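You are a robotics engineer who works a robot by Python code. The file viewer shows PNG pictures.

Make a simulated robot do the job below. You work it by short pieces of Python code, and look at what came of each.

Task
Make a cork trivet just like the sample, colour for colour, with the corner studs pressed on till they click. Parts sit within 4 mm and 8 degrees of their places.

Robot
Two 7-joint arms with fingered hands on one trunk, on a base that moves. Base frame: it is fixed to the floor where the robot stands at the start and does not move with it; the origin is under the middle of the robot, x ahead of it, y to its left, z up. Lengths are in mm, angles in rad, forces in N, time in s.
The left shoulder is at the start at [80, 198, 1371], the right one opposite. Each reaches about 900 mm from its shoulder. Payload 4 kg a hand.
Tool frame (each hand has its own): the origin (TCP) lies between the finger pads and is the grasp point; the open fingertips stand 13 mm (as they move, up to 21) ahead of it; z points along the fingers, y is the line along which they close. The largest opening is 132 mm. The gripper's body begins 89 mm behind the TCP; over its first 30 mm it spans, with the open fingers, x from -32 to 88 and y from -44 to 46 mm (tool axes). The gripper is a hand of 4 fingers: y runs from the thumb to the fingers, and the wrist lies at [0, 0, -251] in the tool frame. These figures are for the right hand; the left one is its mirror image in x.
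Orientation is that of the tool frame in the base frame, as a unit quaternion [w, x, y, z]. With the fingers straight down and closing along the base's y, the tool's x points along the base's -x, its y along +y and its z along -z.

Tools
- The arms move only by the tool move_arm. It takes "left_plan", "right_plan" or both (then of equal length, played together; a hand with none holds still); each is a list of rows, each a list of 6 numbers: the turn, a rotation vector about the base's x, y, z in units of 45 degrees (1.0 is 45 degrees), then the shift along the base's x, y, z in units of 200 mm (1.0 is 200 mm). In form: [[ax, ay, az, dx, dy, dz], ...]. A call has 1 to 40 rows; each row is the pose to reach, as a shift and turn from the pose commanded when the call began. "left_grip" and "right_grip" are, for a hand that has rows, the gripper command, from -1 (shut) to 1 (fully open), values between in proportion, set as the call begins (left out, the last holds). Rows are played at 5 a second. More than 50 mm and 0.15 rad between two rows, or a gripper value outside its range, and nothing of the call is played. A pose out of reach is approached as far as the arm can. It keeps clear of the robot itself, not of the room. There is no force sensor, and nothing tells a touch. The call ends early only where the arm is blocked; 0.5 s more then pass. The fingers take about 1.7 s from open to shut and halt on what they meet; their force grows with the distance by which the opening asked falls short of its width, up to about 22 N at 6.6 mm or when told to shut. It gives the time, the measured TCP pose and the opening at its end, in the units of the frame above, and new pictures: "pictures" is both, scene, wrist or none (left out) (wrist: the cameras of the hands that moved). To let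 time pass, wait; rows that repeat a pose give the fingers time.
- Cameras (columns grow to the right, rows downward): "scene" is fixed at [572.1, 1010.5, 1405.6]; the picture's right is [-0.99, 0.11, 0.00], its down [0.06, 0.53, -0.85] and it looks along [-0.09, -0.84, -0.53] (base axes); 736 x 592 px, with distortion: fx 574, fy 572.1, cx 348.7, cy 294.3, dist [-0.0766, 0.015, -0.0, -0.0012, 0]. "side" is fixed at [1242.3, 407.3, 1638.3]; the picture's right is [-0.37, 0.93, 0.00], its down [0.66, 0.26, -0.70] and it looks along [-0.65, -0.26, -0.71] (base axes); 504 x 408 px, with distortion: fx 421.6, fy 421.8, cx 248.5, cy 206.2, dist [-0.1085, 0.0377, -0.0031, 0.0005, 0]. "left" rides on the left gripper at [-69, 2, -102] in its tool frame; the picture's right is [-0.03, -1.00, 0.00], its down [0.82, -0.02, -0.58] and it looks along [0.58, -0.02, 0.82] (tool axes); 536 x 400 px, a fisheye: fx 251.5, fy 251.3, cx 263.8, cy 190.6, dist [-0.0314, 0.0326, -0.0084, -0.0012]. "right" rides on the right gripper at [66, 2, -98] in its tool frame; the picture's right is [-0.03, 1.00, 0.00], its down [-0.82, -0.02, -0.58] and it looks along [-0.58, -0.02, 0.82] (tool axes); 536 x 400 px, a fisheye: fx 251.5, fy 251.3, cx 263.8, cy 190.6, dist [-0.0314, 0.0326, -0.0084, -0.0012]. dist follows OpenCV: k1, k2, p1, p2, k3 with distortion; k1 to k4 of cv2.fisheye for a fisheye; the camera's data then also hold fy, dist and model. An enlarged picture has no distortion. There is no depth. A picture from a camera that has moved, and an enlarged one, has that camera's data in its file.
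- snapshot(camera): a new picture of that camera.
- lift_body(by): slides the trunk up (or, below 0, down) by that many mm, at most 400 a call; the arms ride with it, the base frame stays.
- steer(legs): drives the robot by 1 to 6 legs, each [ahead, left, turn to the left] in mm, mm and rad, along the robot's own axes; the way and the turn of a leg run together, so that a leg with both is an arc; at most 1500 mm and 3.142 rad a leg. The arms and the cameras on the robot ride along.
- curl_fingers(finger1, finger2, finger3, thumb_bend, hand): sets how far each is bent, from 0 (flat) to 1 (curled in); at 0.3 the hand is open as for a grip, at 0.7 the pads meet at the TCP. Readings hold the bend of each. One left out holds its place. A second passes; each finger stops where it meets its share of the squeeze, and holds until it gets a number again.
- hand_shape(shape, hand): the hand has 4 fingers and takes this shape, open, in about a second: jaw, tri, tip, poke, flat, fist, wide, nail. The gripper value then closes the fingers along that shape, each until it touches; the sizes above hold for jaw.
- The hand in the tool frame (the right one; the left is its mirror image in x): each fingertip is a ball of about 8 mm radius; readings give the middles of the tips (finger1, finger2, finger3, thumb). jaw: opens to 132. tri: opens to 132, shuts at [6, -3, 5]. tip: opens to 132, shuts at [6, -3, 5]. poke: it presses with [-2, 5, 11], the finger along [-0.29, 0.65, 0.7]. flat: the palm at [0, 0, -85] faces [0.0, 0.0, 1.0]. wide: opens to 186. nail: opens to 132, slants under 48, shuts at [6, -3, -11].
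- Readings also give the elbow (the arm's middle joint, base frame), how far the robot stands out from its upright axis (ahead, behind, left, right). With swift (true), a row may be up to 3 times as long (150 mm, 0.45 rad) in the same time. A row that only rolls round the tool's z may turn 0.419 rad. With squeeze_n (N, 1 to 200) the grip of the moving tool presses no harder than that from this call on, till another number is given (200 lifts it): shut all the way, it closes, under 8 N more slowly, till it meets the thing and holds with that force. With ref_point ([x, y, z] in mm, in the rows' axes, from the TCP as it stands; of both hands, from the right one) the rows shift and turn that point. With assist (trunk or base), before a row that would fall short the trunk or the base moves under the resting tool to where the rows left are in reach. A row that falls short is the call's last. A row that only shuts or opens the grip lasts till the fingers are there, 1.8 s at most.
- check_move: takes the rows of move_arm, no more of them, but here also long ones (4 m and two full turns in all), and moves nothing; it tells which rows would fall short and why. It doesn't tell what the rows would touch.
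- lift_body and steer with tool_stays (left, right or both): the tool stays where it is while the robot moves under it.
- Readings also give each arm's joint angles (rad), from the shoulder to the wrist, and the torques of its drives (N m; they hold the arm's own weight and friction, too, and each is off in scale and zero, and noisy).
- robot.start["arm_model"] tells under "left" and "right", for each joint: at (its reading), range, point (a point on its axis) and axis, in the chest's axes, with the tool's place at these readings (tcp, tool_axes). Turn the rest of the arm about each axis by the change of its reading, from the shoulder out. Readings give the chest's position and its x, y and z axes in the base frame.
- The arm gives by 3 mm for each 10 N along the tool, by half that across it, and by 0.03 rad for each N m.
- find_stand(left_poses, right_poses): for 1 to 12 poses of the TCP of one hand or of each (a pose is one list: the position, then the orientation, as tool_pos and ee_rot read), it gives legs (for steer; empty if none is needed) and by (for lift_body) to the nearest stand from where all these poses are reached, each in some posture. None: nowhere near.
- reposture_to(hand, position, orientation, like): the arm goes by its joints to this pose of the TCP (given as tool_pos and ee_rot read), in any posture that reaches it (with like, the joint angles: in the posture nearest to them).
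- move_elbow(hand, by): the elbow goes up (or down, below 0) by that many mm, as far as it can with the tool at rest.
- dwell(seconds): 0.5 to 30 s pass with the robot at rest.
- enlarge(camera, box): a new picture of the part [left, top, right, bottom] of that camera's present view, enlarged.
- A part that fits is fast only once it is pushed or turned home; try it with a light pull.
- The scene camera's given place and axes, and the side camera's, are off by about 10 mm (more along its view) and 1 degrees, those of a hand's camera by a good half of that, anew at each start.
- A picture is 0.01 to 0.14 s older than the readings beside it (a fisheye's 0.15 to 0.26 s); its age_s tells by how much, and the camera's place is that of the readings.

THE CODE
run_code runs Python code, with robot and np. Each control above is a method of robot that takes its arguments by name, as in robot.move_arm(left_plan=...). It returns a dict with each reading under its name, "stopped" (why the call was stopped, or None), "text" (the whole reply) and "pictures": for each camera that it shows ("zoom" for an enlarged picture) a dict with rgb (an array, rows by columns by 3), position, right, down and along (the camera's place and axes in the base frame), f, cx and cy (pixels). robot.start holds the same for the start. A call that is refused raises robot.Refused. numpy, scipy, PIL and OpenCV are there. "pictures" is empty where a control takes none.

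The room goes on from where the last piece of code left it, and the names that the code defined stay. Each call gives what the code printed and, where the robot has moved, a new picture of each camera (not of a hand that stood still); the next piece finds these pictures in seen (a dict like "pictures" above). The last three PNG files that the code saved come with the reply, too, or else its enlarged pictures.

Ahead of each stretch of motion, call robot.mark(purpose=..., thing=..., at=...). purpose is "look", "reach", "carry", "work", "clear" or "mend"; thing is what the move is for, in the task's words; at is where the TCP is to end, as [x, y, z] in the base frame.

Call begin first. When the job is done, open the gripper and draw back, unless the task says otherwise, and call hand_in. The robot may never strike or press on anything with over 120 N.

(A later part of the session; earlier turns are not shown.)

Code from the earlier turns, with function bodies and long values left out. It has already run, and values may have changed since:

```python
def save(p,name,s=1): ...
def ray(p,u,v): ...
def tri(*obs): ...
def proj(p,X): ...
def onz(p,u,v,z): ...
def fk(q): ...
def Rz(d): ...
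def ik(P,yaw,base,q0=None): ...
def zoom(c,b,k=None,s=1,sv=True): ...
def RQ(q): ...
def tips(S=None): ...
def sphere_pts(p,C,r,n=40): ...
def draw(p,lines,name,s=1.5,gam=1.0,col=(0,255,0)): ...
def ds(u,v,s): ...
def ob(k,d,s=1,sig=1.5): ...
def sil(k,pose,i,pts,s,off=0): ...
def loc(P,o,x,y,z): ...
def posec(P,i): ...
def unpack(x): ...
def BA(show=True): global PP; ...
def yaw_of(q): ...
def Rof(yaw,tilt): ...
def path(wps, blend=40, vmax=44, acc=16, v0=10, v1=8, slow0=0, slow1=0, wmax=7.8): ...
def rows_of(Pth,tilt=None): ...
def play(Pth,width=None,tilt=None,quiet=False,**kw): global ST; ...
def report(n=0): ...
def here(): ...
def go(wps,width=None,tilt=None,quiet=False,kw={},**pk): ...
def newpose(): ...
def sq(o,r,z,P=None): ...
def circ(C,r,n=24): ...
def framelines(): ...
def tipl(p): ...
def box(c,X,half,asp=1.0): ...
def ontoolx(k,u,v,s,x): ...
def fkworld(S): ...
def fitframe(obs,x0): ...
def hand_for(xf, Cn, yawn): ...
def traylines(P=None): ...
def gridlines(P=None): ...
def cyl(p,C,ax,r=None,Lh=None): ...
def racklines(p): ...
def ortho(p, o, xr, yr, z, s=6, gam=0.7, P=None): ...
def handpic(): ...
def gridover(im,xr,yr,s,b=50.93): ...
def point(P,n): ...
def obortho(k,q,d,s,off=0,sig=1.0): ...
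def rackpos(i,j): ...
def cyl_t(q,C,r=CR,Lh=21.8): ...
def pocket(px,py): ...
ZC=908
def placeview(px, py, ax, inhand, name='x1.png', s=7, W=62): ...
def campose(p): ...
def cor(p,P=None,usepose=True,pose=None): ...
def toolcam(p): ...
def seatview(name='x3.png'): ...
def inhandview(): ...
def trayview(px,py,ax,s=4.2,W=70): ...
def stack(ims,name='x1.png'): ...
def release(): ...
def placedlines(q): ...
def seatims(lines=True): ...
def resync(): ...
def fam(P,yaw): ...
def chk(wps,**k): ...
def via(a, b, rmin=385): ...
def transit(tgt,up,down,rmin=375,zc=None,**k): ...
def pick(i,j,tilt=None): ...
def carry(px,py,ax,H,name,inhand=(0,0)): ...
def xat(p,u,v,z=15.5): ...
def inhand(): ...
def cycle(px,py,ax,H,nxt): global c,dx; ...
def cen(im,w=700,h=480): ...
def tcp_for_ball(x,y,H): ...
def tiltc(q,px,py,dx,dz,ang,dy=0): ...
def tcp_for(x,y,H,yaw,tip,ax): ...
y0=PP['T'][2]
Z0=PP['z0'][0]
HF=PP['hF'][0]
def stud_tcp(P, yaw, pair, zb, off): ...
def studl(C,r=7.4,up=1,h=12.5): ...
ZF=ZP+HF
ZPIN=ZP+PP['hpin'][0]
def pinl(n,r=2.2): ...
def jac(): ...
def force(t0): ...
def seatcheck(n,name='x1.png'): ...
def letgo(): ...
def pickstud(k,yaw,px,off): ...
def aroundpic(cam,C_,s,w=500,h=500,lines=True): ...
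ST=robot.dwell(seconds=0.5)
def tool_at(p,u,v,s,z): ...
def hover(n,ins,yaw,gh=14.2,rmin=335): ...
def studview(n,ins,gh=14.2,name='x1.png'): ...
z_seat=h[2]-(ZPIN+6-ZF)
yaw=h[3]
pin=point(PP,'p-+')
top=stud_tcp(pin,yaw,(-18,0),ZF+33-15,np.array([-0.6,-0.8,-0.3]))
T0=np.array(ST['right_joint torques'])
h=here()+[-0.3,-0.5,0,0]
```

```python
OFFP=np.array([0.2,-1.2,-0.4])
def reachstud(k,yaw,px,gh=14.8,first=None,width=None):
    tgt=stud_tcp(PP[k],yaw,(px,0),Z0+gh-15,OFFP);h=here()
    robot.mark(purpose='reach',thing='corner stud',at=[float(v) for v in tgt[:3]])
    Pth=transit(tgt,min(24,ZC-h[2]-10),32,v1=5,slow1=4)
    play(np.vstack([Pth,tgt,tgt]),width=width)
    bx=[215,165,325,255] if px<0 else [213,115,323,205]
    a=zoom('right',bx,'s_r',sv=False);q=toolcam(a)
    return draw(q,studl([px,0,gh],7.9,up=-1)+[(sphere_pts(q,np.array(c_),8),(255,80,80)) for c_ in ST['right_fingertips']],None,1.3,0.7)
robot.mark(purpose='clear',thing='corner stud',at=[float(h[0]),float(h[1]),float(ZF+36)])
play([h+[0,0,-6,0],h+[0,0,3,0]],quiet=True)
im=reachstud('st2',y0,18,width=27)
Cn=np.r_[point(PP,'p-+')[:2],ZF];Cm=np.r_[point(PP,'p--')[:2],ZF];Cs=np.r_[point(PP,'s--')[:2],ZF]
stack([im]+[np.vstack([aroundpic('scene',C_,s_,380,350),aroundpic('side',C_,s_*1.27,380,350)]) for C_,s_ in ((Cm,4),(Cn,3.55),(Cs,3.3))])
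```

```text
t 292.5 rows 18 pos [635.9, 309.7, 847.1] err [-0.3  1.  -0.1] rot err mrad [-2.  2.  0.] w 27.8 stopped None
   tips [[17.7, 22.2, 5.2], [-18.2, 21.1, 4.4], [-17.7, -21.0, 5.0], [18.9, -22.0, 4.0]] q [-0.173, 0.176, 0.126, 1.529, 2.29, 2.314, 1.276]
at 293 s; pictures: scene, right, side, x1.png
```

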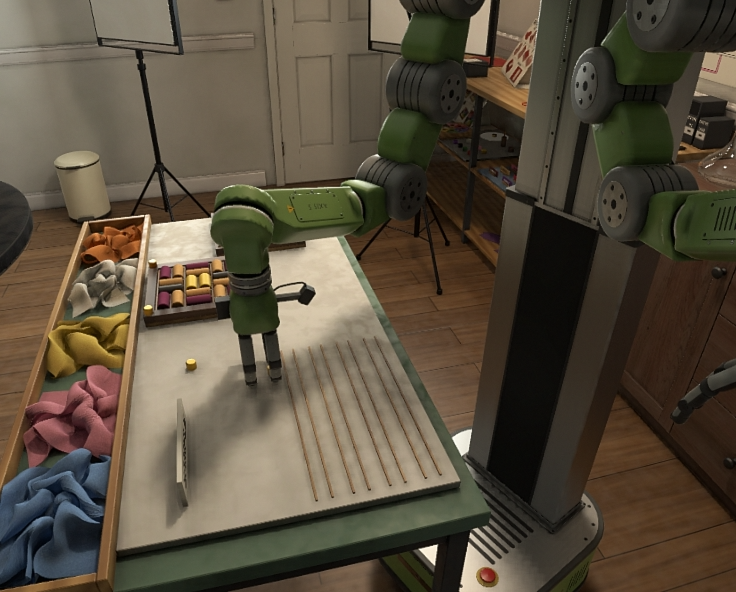

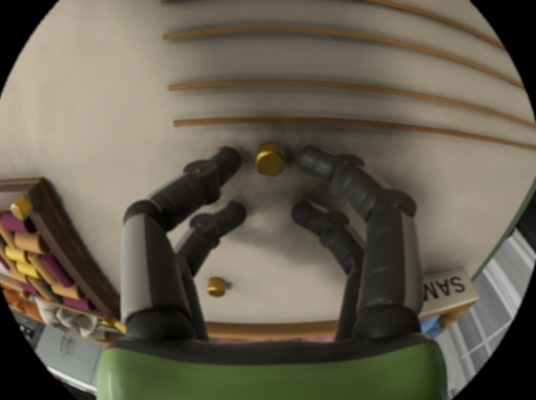

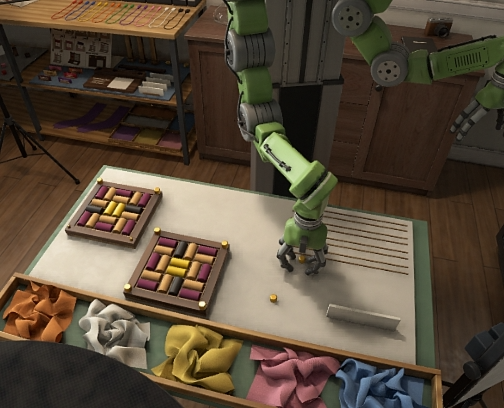

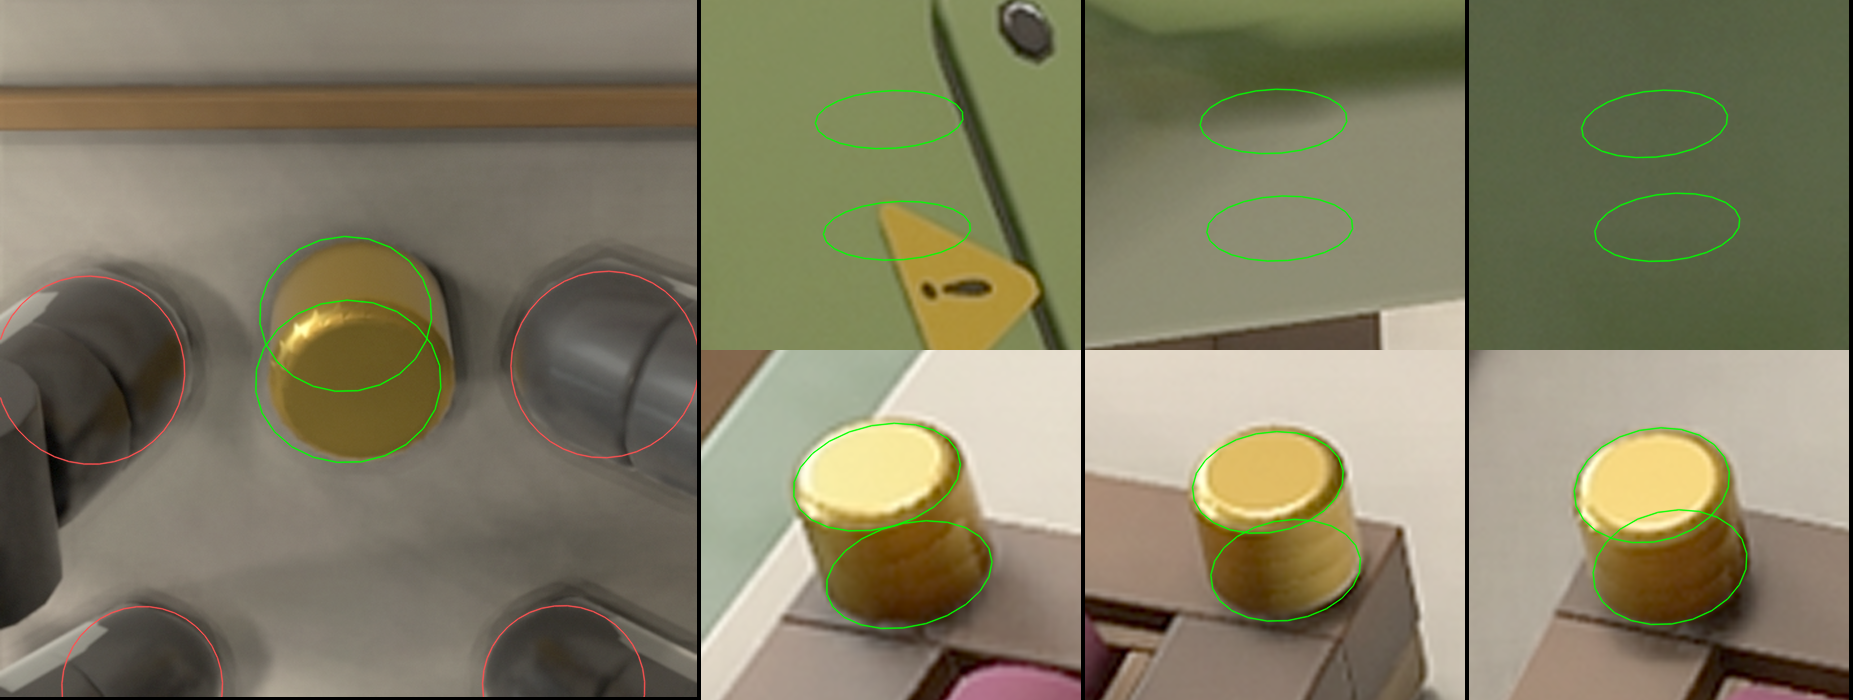

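```python
play([here()],width=0,squeeze_n=14)
ft=np.array(ST['right_fingertips']);assert ft[0,1]-ft[3,1]>22
a=zoom('right',[213,115,323,205],'s_r',sv=False);stack([draw(toolcam(a),studl([18,0,14.8],7.9,up=-1),None,1.0,0.7)],'x0.png')
OFFS=np.array([0.3,-0.8,-0.3])
ins=np.array([18,(ft[0,1]+ft[3,1])/2]);hover('+-',ins,y0,14.8);studview('+-',ins,14.8)
```

```text
t 293.8 rows 1 pos [634.9, 309.0, 846.1] err [-1.3  0.3 -1.1] rot err mrad [-2.  4.  0.] w 8.4 stopped None
   tips [[18.2, 16.7, 5.2], [-18.0, 7.1, 4.7], [-18.4, -7.4, 5.2], [17.4, -14.7, 6.0]] q [-0.173, 0.176, 0.126, 1.529, 2.29, 2.316, 1.278]
t 298.4 rows 19 pos [773.4, -271.2, 883.8] err [-0.7 -0.6  0.3] rot err mrad [-0.  4.  0.] w 7.8 stopped None
   tips [[17.9, 14.3, 3.8], [-18.1, 5.7, 4.9], [-18.4, -5.6, 3.7], [17.8, -12.6, 4.8]] q [1.122, 0.648, 0.12, 0.909, 2.445, 2.063, 0.136]
at 298 s; pictures: scene, right, side, x0.png, x1.png
```

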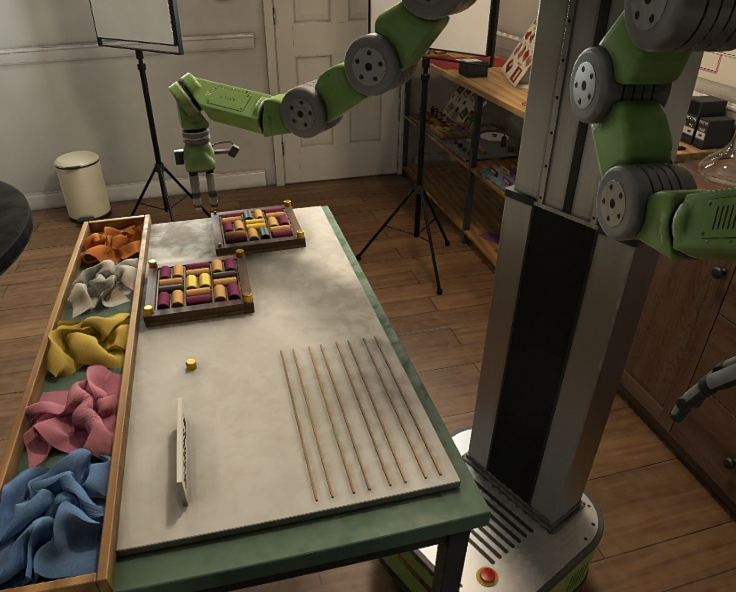

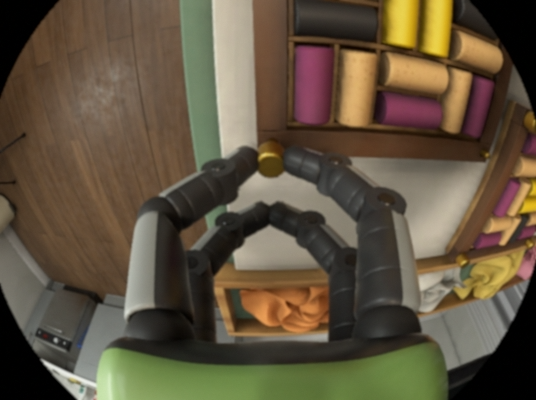

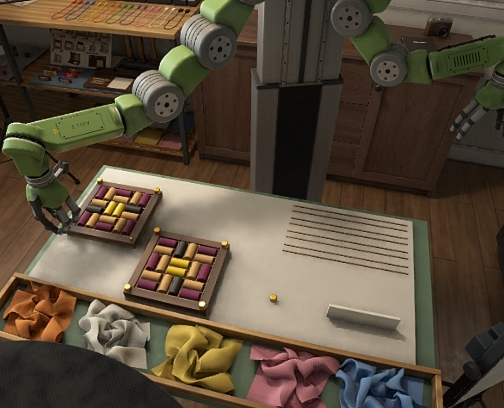

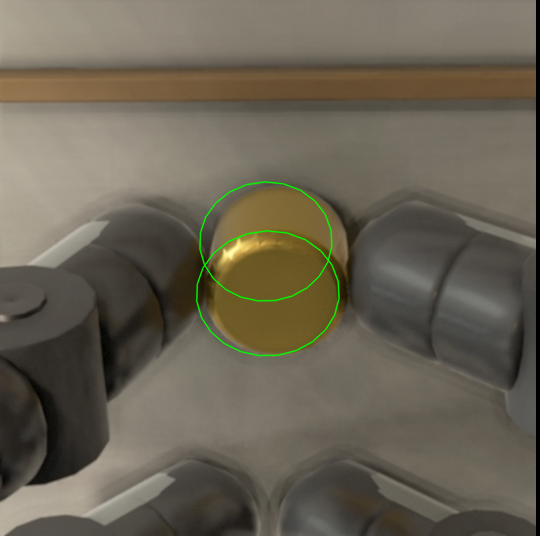

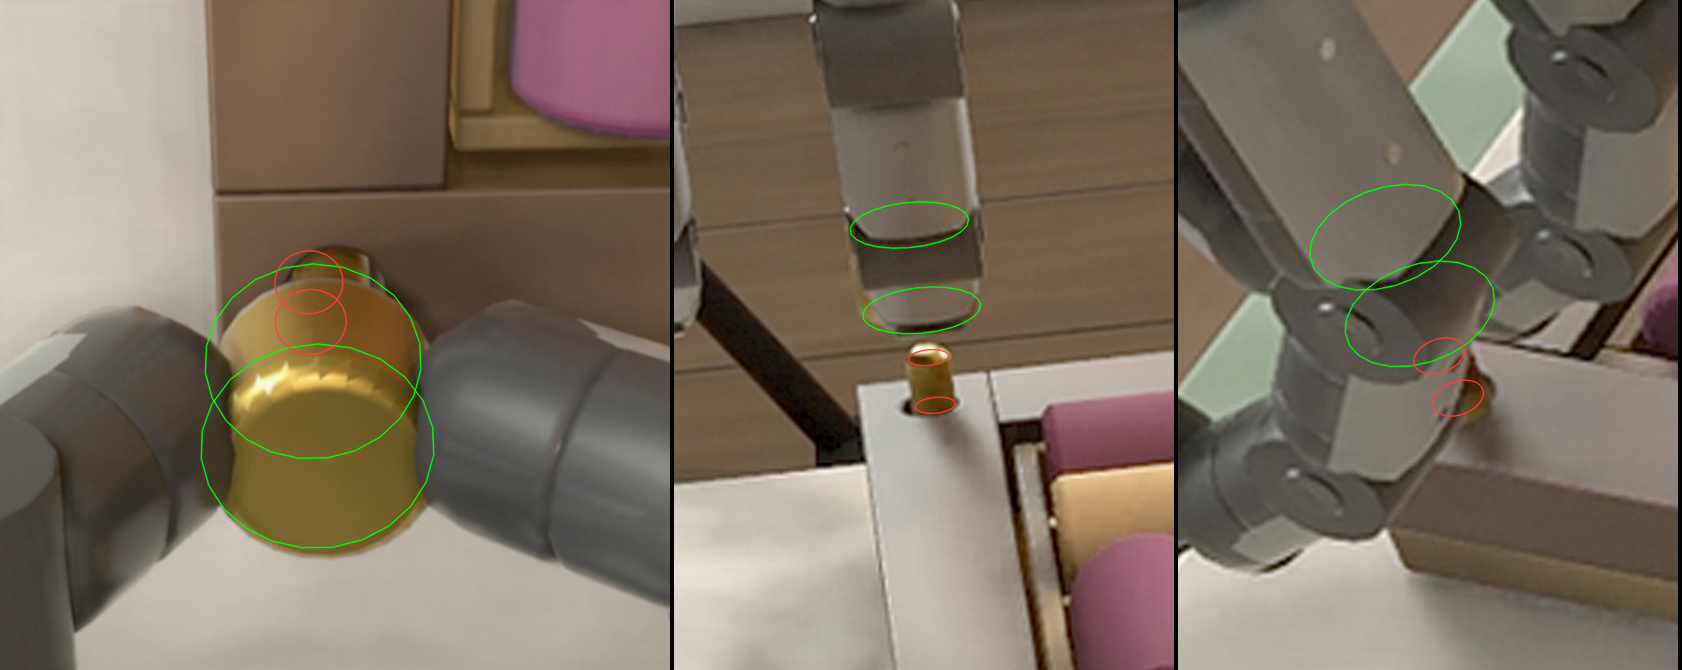

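```python
def seton(corr,n,px):
    global h,z_seat,T0
    h=here()+[corr[0],corr[1],0,0];z_seat=h[2]-(ZPIN+6-ZF);yaw=h[3];T0=np.array(ST['right_joint torques'])
    play([np.r_[h[:2],z,yaw] for z in z_seat+np.array([13,10.5,7,4,1.5])]);F=force(T0);print('F',F)
    seatcheck(n,'x0.png')
    return F
F=seton((-0.6,1.7),'+-',18)
```

```text
t 299.7 rows 5 pos [773.7, -267.1, 873.1] err [0.2 1.8 2.1] rot err mrad [-2.  2.  0.] w 7.8 stopped None
   tips [[17.9, 14.3, 3.8], [-18.1, 5.7, 4.9], [-18.4, -5.6, 3.7], [17.8, -12.6, 4.8]] q [1.119, 0.651, 0.099, 0.897, 2.466, 2.023, 0.162]
F 4.717432880115431
at 300 s; pictures: scene, right, side, x0.png
```

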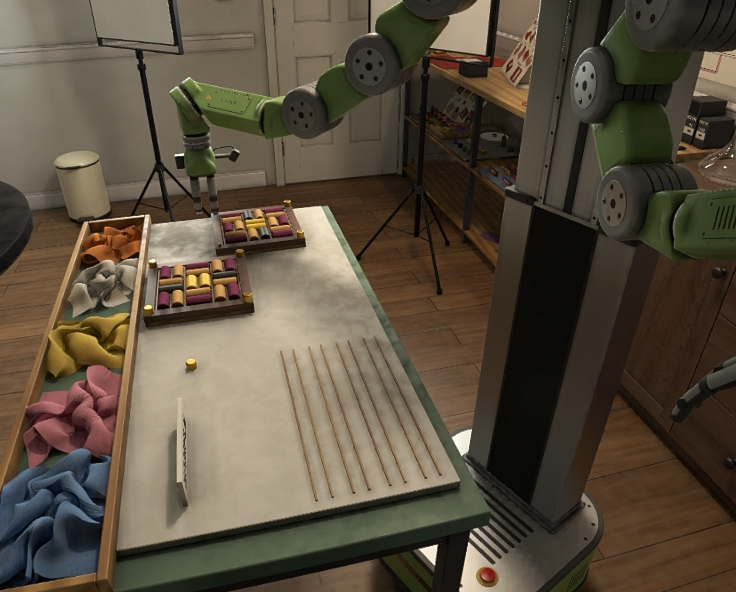

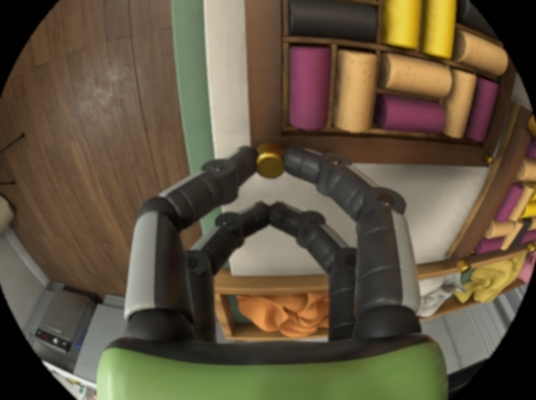

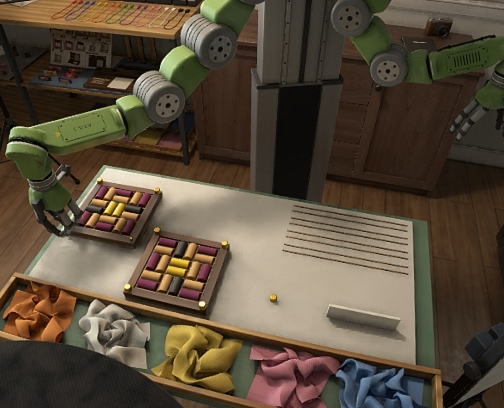

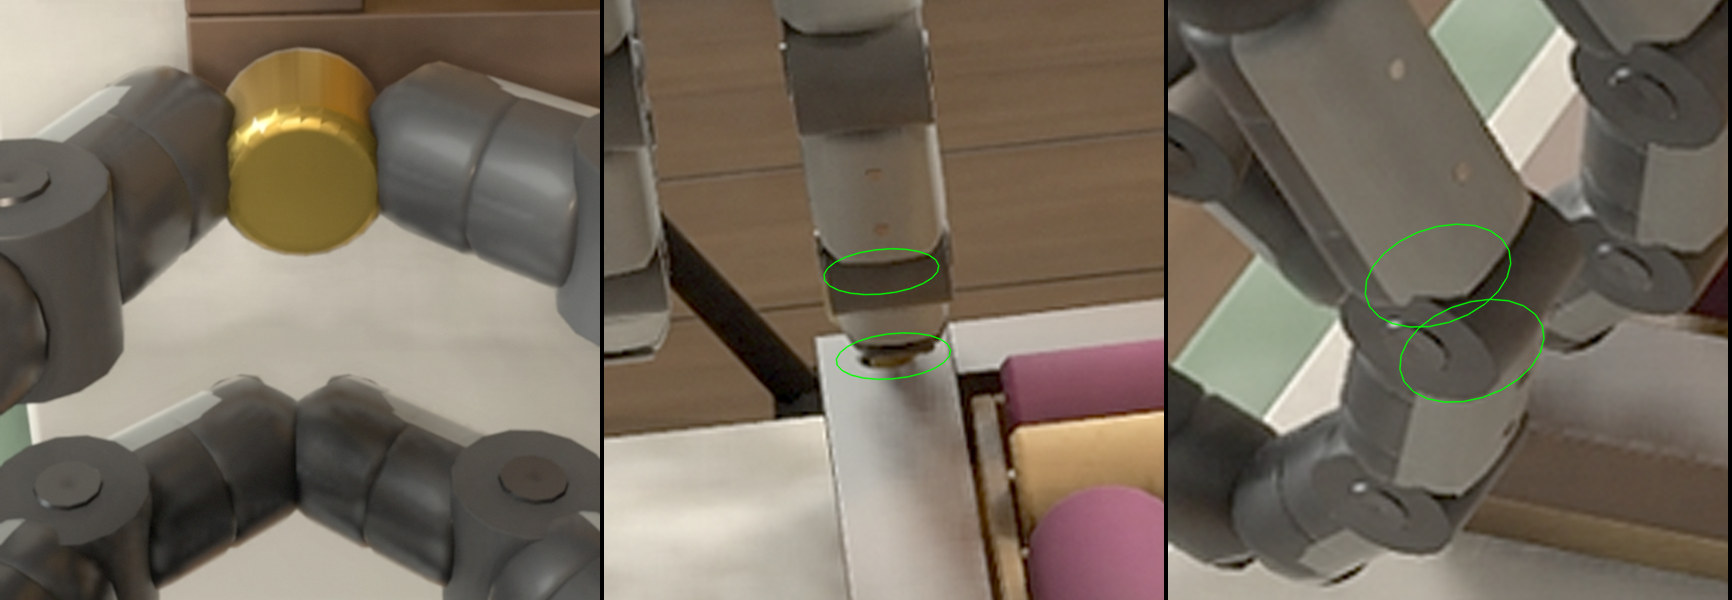

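```python
ST=robot.dwell(seconds=0.5);report();print(force(T0))
a=zoom('right',[235,115,305,190],'s_r',sv=False);q=toolcam(a)
P_=point(PP,'p+-');qw=cor(a,pose=(np.array(ST['right_tool_pos']),RQ(ST['right_ee_rot'])))
ia=draw(qw,pinl('+-',2.7)+[sq('T',PP['o'][0],PP['hp'][0]+HF)],None,1.4,0.7)
stack([ia,aroundpic('scene',np.r_[P_[:2],ZF],5,600,750,False)])
```

```text
t 300.2 rows 0 pos [773.8, -267.1, 873.0] err [0.3 1.8 2. ] rot err mrad [-0.  2. -2.] w 7.8 stopped None
   tips [[17.9, 14.3, 3.8], [-18.1, 5.7, 4.9], [-18.4, -5.6, 3.7], [18.2, -10.6, 5.2]] q [1.119, 0.653, 0.099, 0.897, 2.466, 2.023, 0.162]
4.870045861740612
at 300 s; pictures: scene, side, x1.png
```

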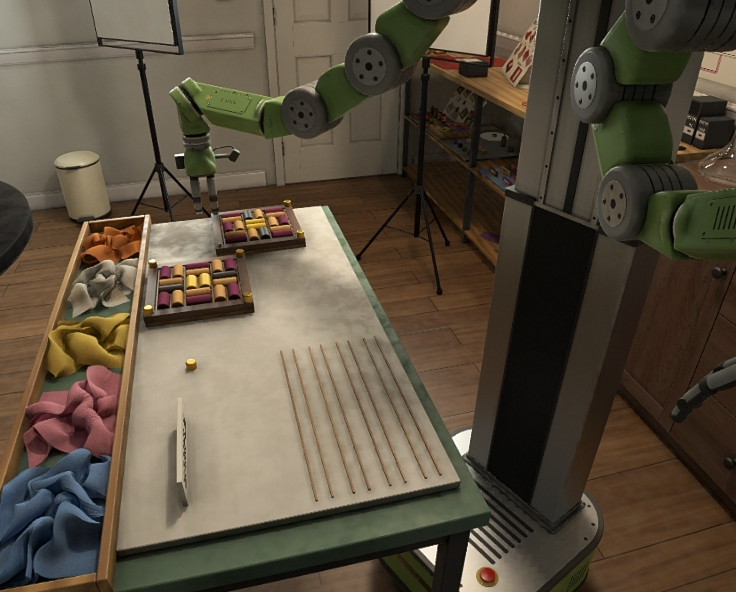

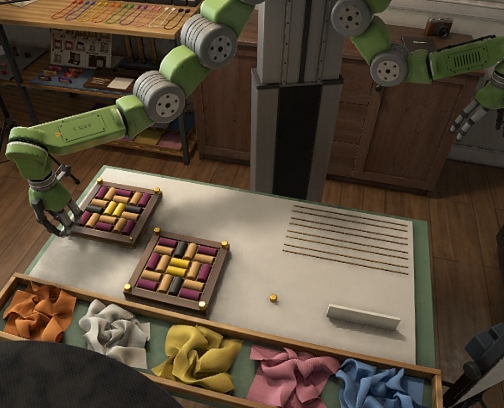

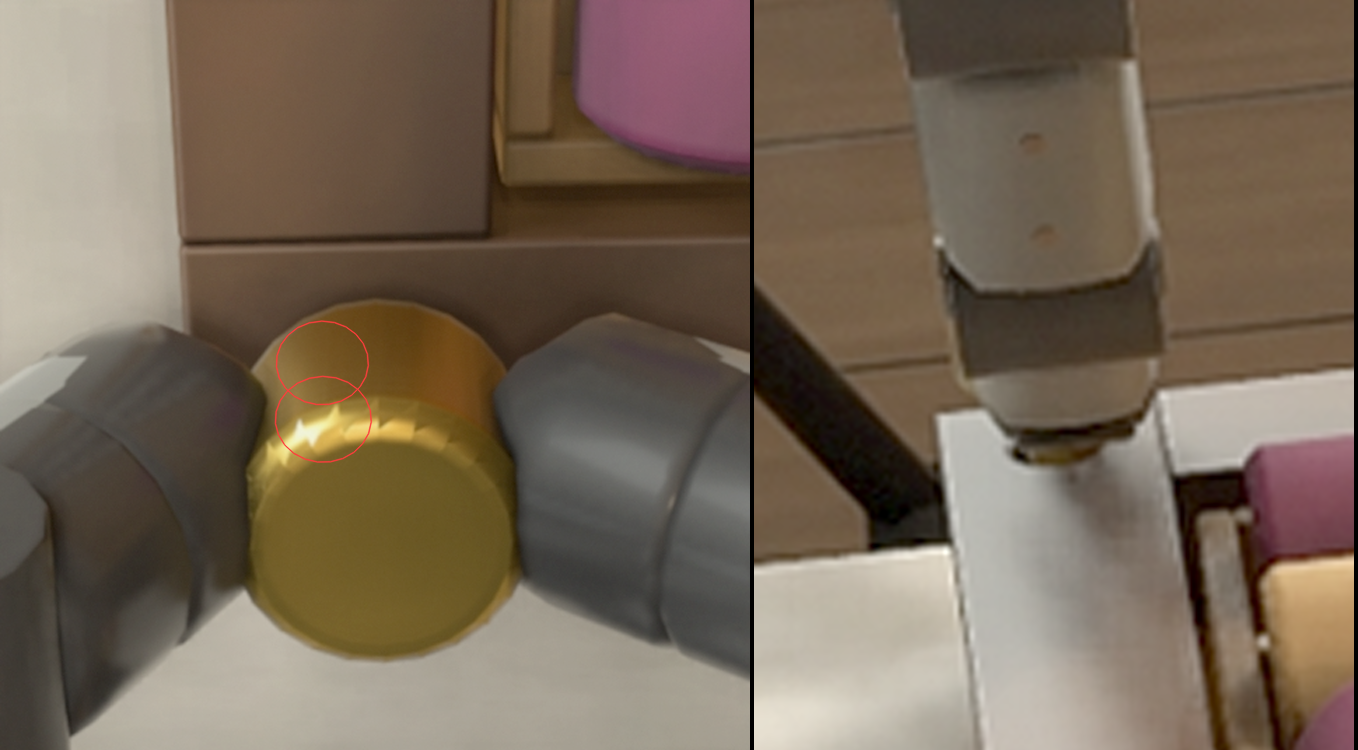

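```python
robot.mark(purpose='mend',thing='corner stud',at=[float(h[0]),float(h[1]),float(z_seat)])
h=here()+[-0.6,-2.0,0,0]
play([np.r_[h[:2],z,y0] for z in z_seat+np.array([5,5,3,1])]);print('F',force(T0))
a=zoom('right',[235,115,305,190],'s_r',sv=False)
stack([draw(a,[],None,1.1,0.7),aroundpic('scene',np.r_[P_[:2],ZF],4,500,590)])
```

```text
t 301.4 rows 4 pos [772.0, -269.9, 871.1] err [-0.9  1.   0.6] rot err mrad [-0.  2. -2.] w 7.7 stopped None
   tips [[17.8, 12.8, 3.6], [-18.1, 5.7, 4.9], [-18.4, -5.6, 3.7], [17.9, -12.1, 4.8]] q [1.122, 0.654, 0.094, 0.89, 2.473, 2.009, 0.164]
F 0.6636262980027396
at 301 s; pictures: scene, right, side, x1.png
```

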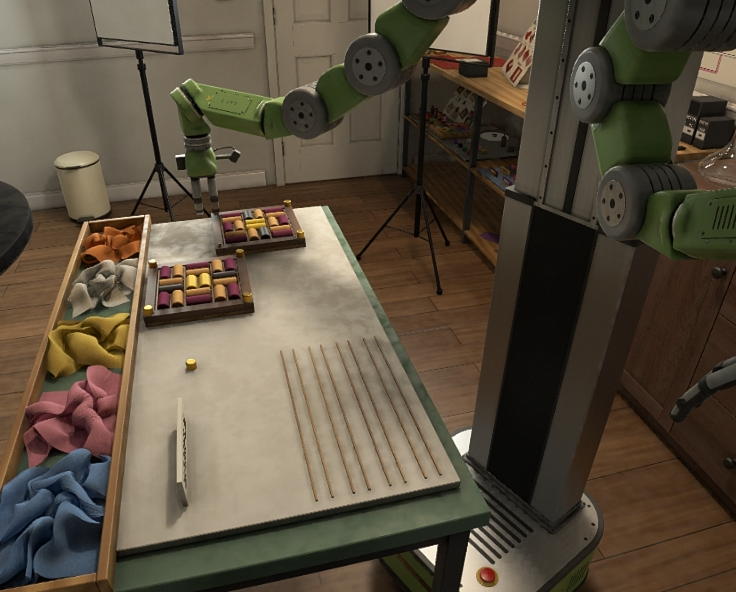

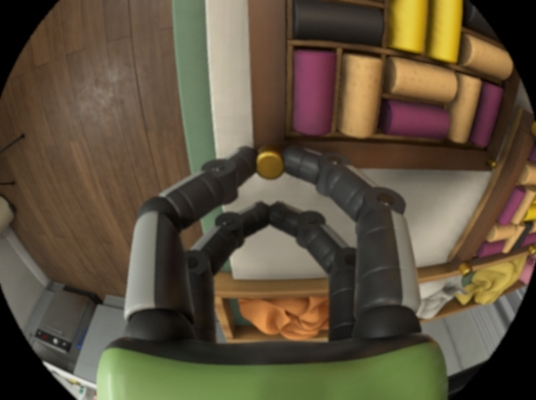

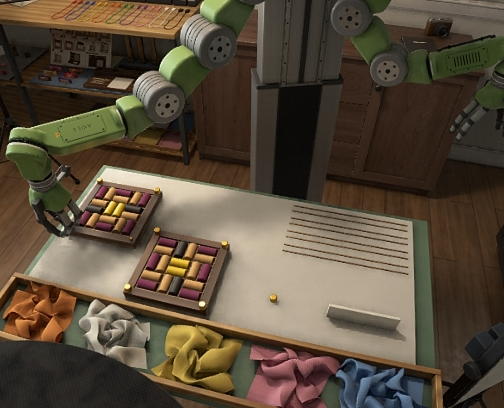

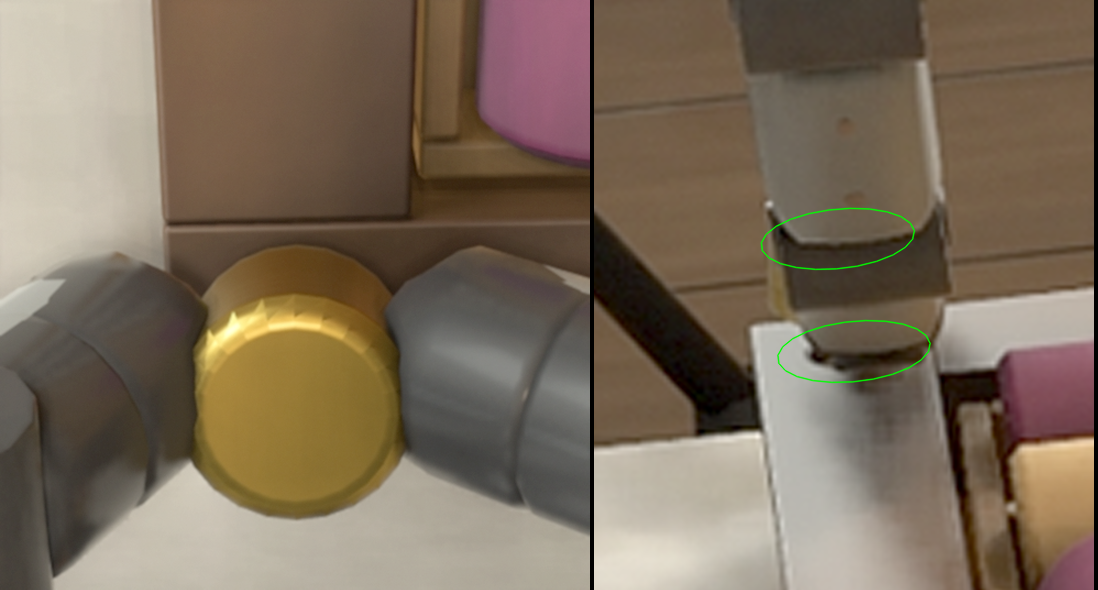

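```python
h=here()+[1.0,0.1,0,0]
play([np.r_[h[:2],z,y0] for z in z_seat+np.array([0,-1.8])]);print('F',force(T0))
a=zoom('right',[235,115,305,190],'s_r',sv=False)
stack([draw(a,[],None,1.1,0.7),aroundpic('scene',np.r_[P_[:2],ZF],4,500,590)])
```

```text
t 302.1 rows 2 pos [772.8, -270.2, 868.2] err [-1.1  0.6  0.5] rot err mrad [-0.  2. -2.] w 7.7 stopped None
   tips [[17.8, 12.8, 3.6], [-18.1, 5.7, 4.9], [-18.4, -5.6, 3.7], [17.9, -12.1, 4.8]] q [1.121, 0.661, 0.086, 0.881, 2.482, 1.995, 0.175]
F 1.941509307193409
at 302 s; pictures: scene, side, x1.png
```

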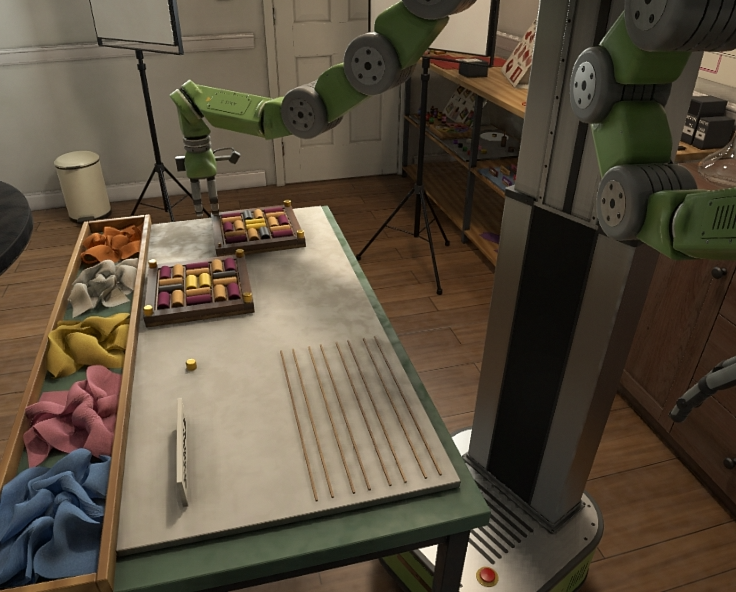

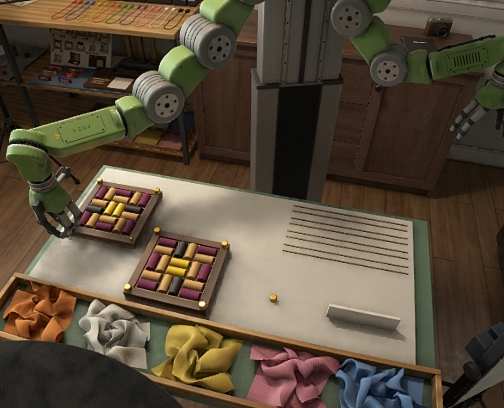

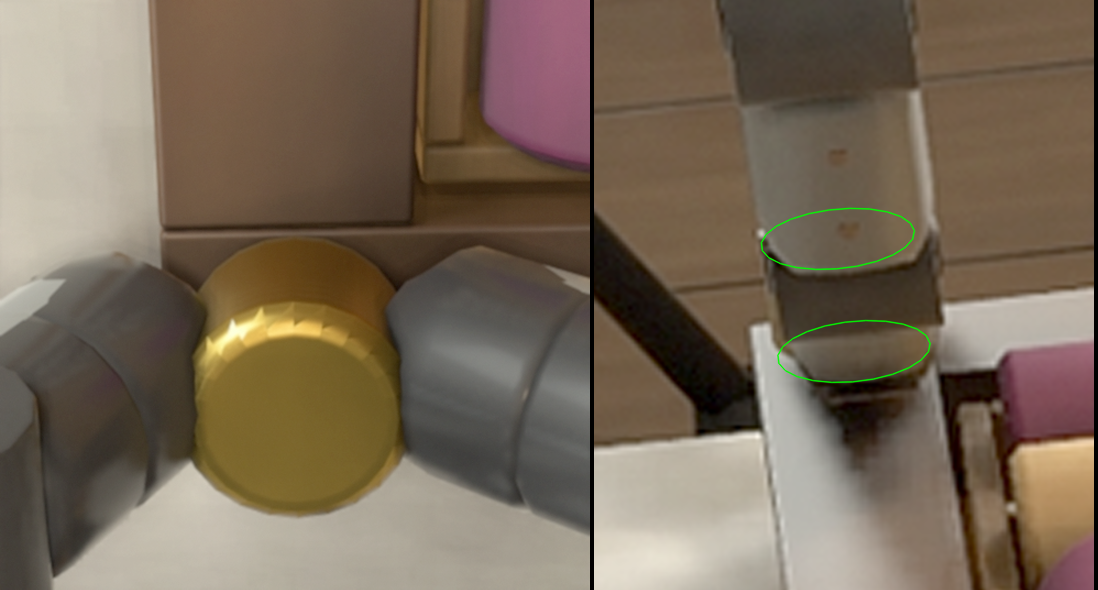

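```python
def topress(n,px,corr,depth=15.5):
    global h,T0
    pin=point(PP,'p'+n);h0=here()
    robot.mark(purpose='work',thing='corner stud',at=[float(h0[0]),float(h0[1]),float(ZF+25)])
    play([h0],width=26,squeeze_n=200,quiet=True)
    top=np.r_[h0[:2]+corr,ZF+33-0.3,h0[3]]
    go([h0+[0,0,12,0],top],blend=6,vmax=12,v0=8,v1=4,quiet=True)
    play([here()],width=0);T0=np.array(ST['right_joint torques']);seatcheck(n,'x0.png')
    h=here()
topress('+-',18,np.array([0.2,0]))
```

```text
t 305.8 rows 1 pos [773.1, -270.2, 887.5] err [-1.   0.6 -0.2] rot err mrad [-0.  2. -2.] w 0.2 stopped None
   tips [[17.5, 5.2, 4.3], [-18.6, 4.9, 4.7], [-18.6, -4.8, 4.1], [18.1, -3.8, 4.6]] q [1.121, 0.641, 0.133, 0.916, 2.433, 2.084, 0.127]
at 306 s; pictures: scene, right, side, x0.png
```

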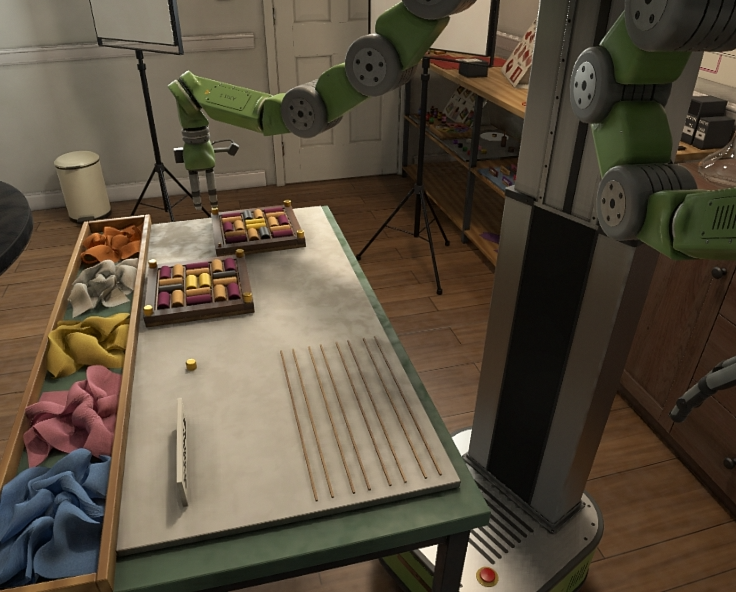

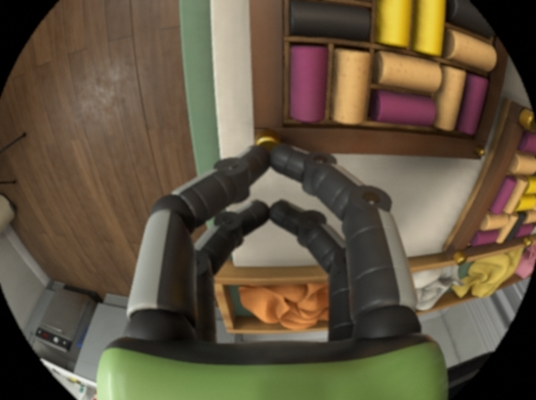

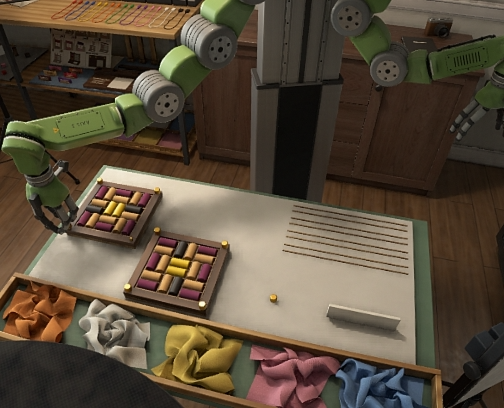

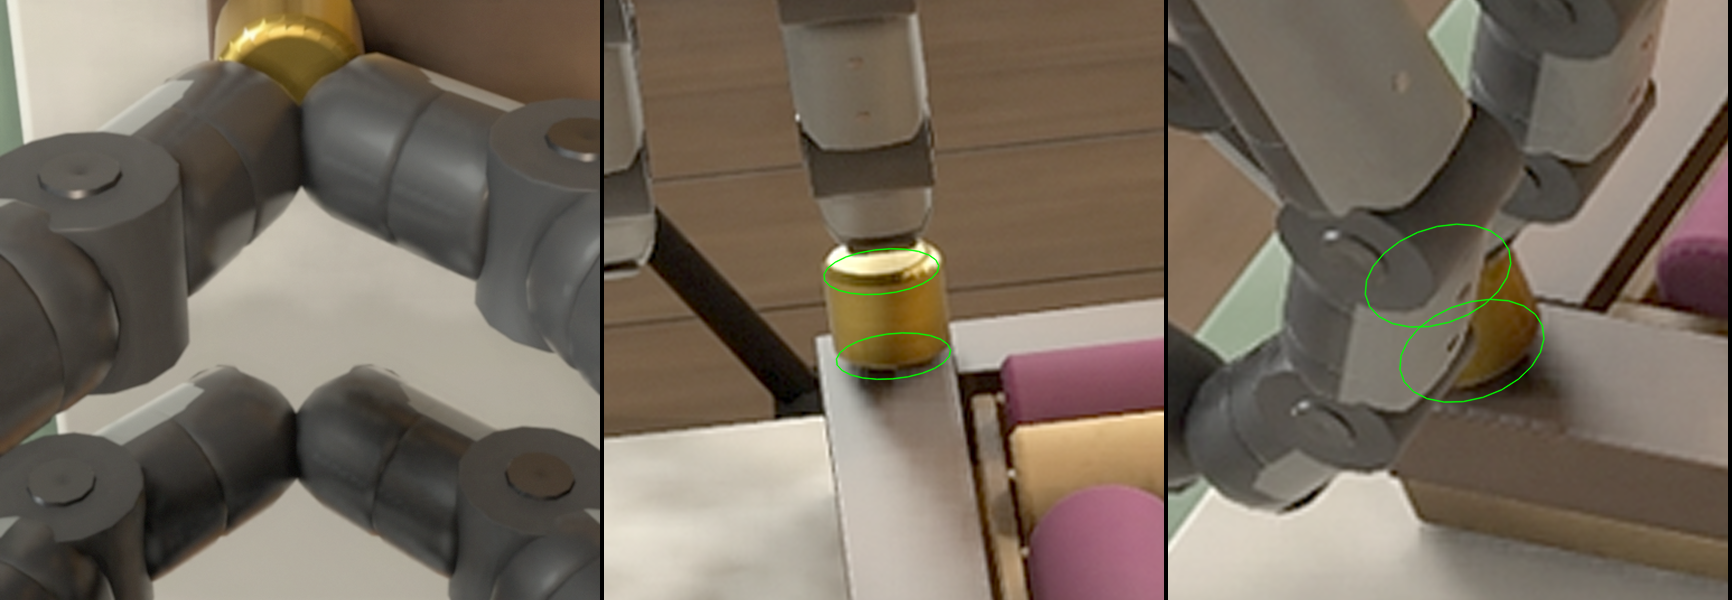

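```python
h=here()+[-0.5,-0.5,0,0]
play([h+[0,0,-d,0] for d in (4.5,8.5,12.5,16.5)]);print('F',force(T0),ST['right_joint torques'],T0)
seatcheck('+-')
```

```text
t 306.9 rows 4 pos [773.3, -269.8, 882.4] err [-0.3  1.5 11.2] rot err mrad [-4. -2. -4.] w 0.2 stopped None
   tips [[17.5, 5.2, 4.3], [-18.2, 4.8, 4.2], [-18.6, -4.8, 4.1], [18.5, -3.9, 3.7]] q [1.121, 0.661, 0.105, 0.888, 2.459, 2.032, 0.157]
F 11.269592907373992 [-0.14, 10.92, 3.52, 2.71, -0.33, -0.56, -0.08] [-0.2  17.45  8.05  6.4  -0.07 -0.02 -0.07]
at 307 s; pictures: scene, right, side, x1.png
```

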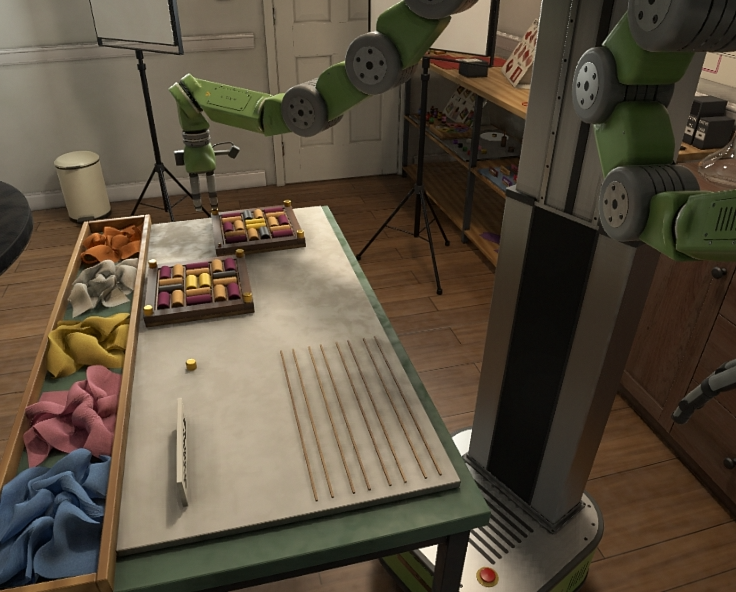

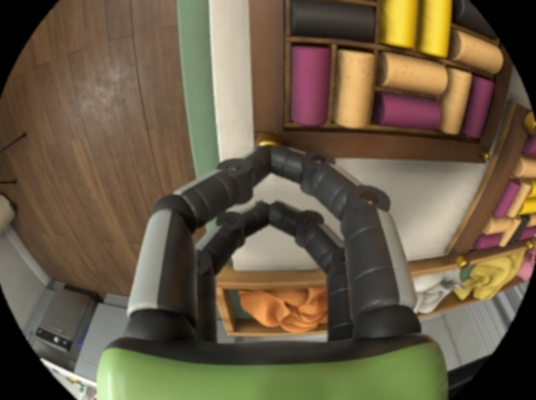

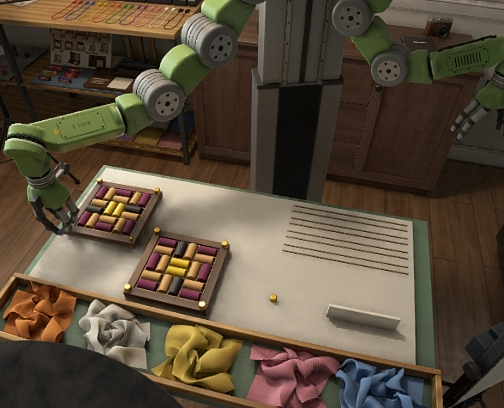

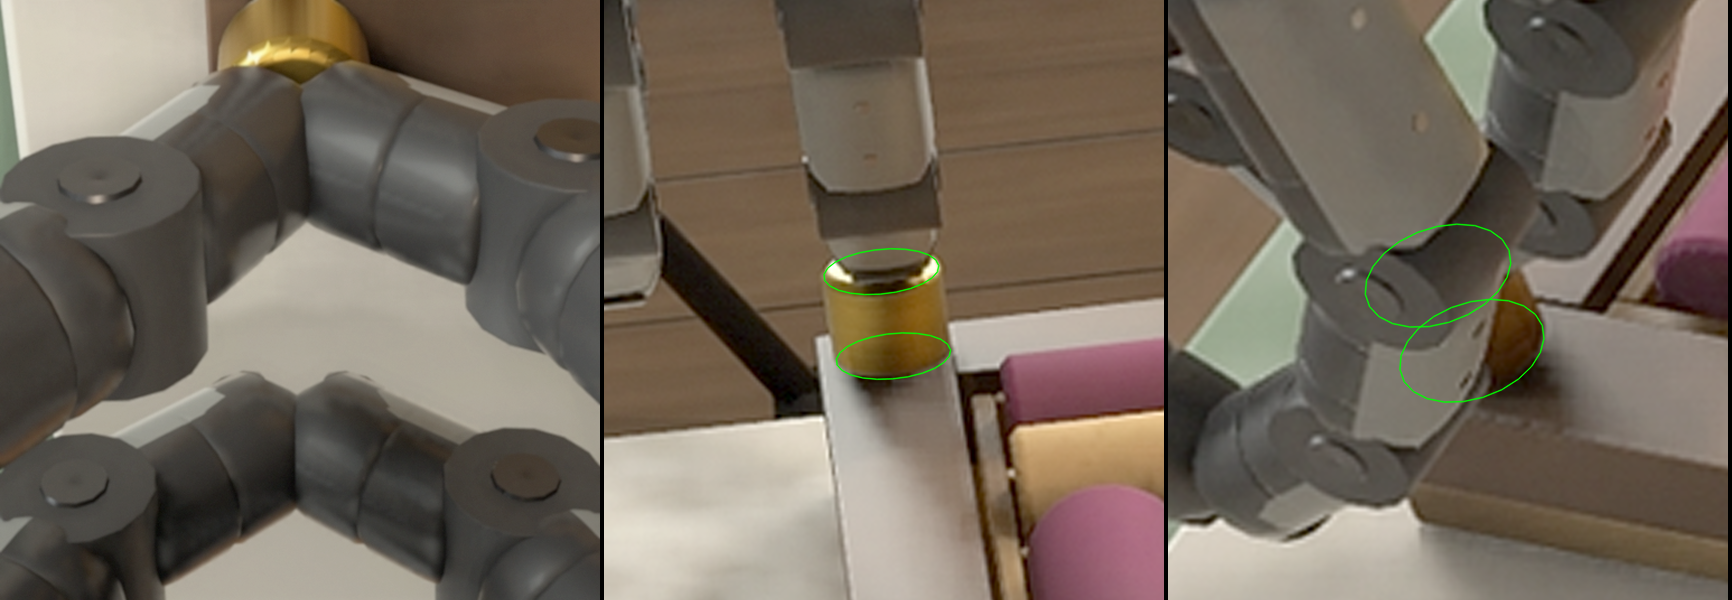

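```python
robot.mark(purpose='clear',thing='corner stud',at=[float(h[0]),float(h[1]),float(ZF+36)])
play([h+[0,0,-6,0],h+[0,0,3,0]],quiet=True)
OFFP=np.array([0.4,-0.6,0.3])
im=reachstud('st3',y0,18,width=27)
C4=[np.r_[point(PP,n)[:2],ZF] for n in ('p--','p-+','p+-','s--')]
stack([im,np.vstack([np.hstack([aroundpic('scene',C_,s_,290,350,False) for C_,s_ in zip(C4,(4,3.55,4,3.3))]),np.hstack([aroundpic('side',C_,s_*1.27,290,350,False) for C_,s_ in zip(C4,(4,3.55,3.6,3.3))])])])
```

```text
t 312.3 rows 19 pos [765.8, 283.3, 846.8] err [ 0.1  2.5 -1.1] rot err mrad [-2. -0. -2.] w 26.6 stopped None
   tips [[17.5, 21.5, 4.8], [-18.5, 20.7, 4.8], [-17.5, -21.7, 5.2], [17.8, -21.3, 5.1]] q [0.033, 0.508, 0.063, 1.114, 2.438, 2.075, 1.218]
at 312 s; pictures: scene, right, side, x1.png
```

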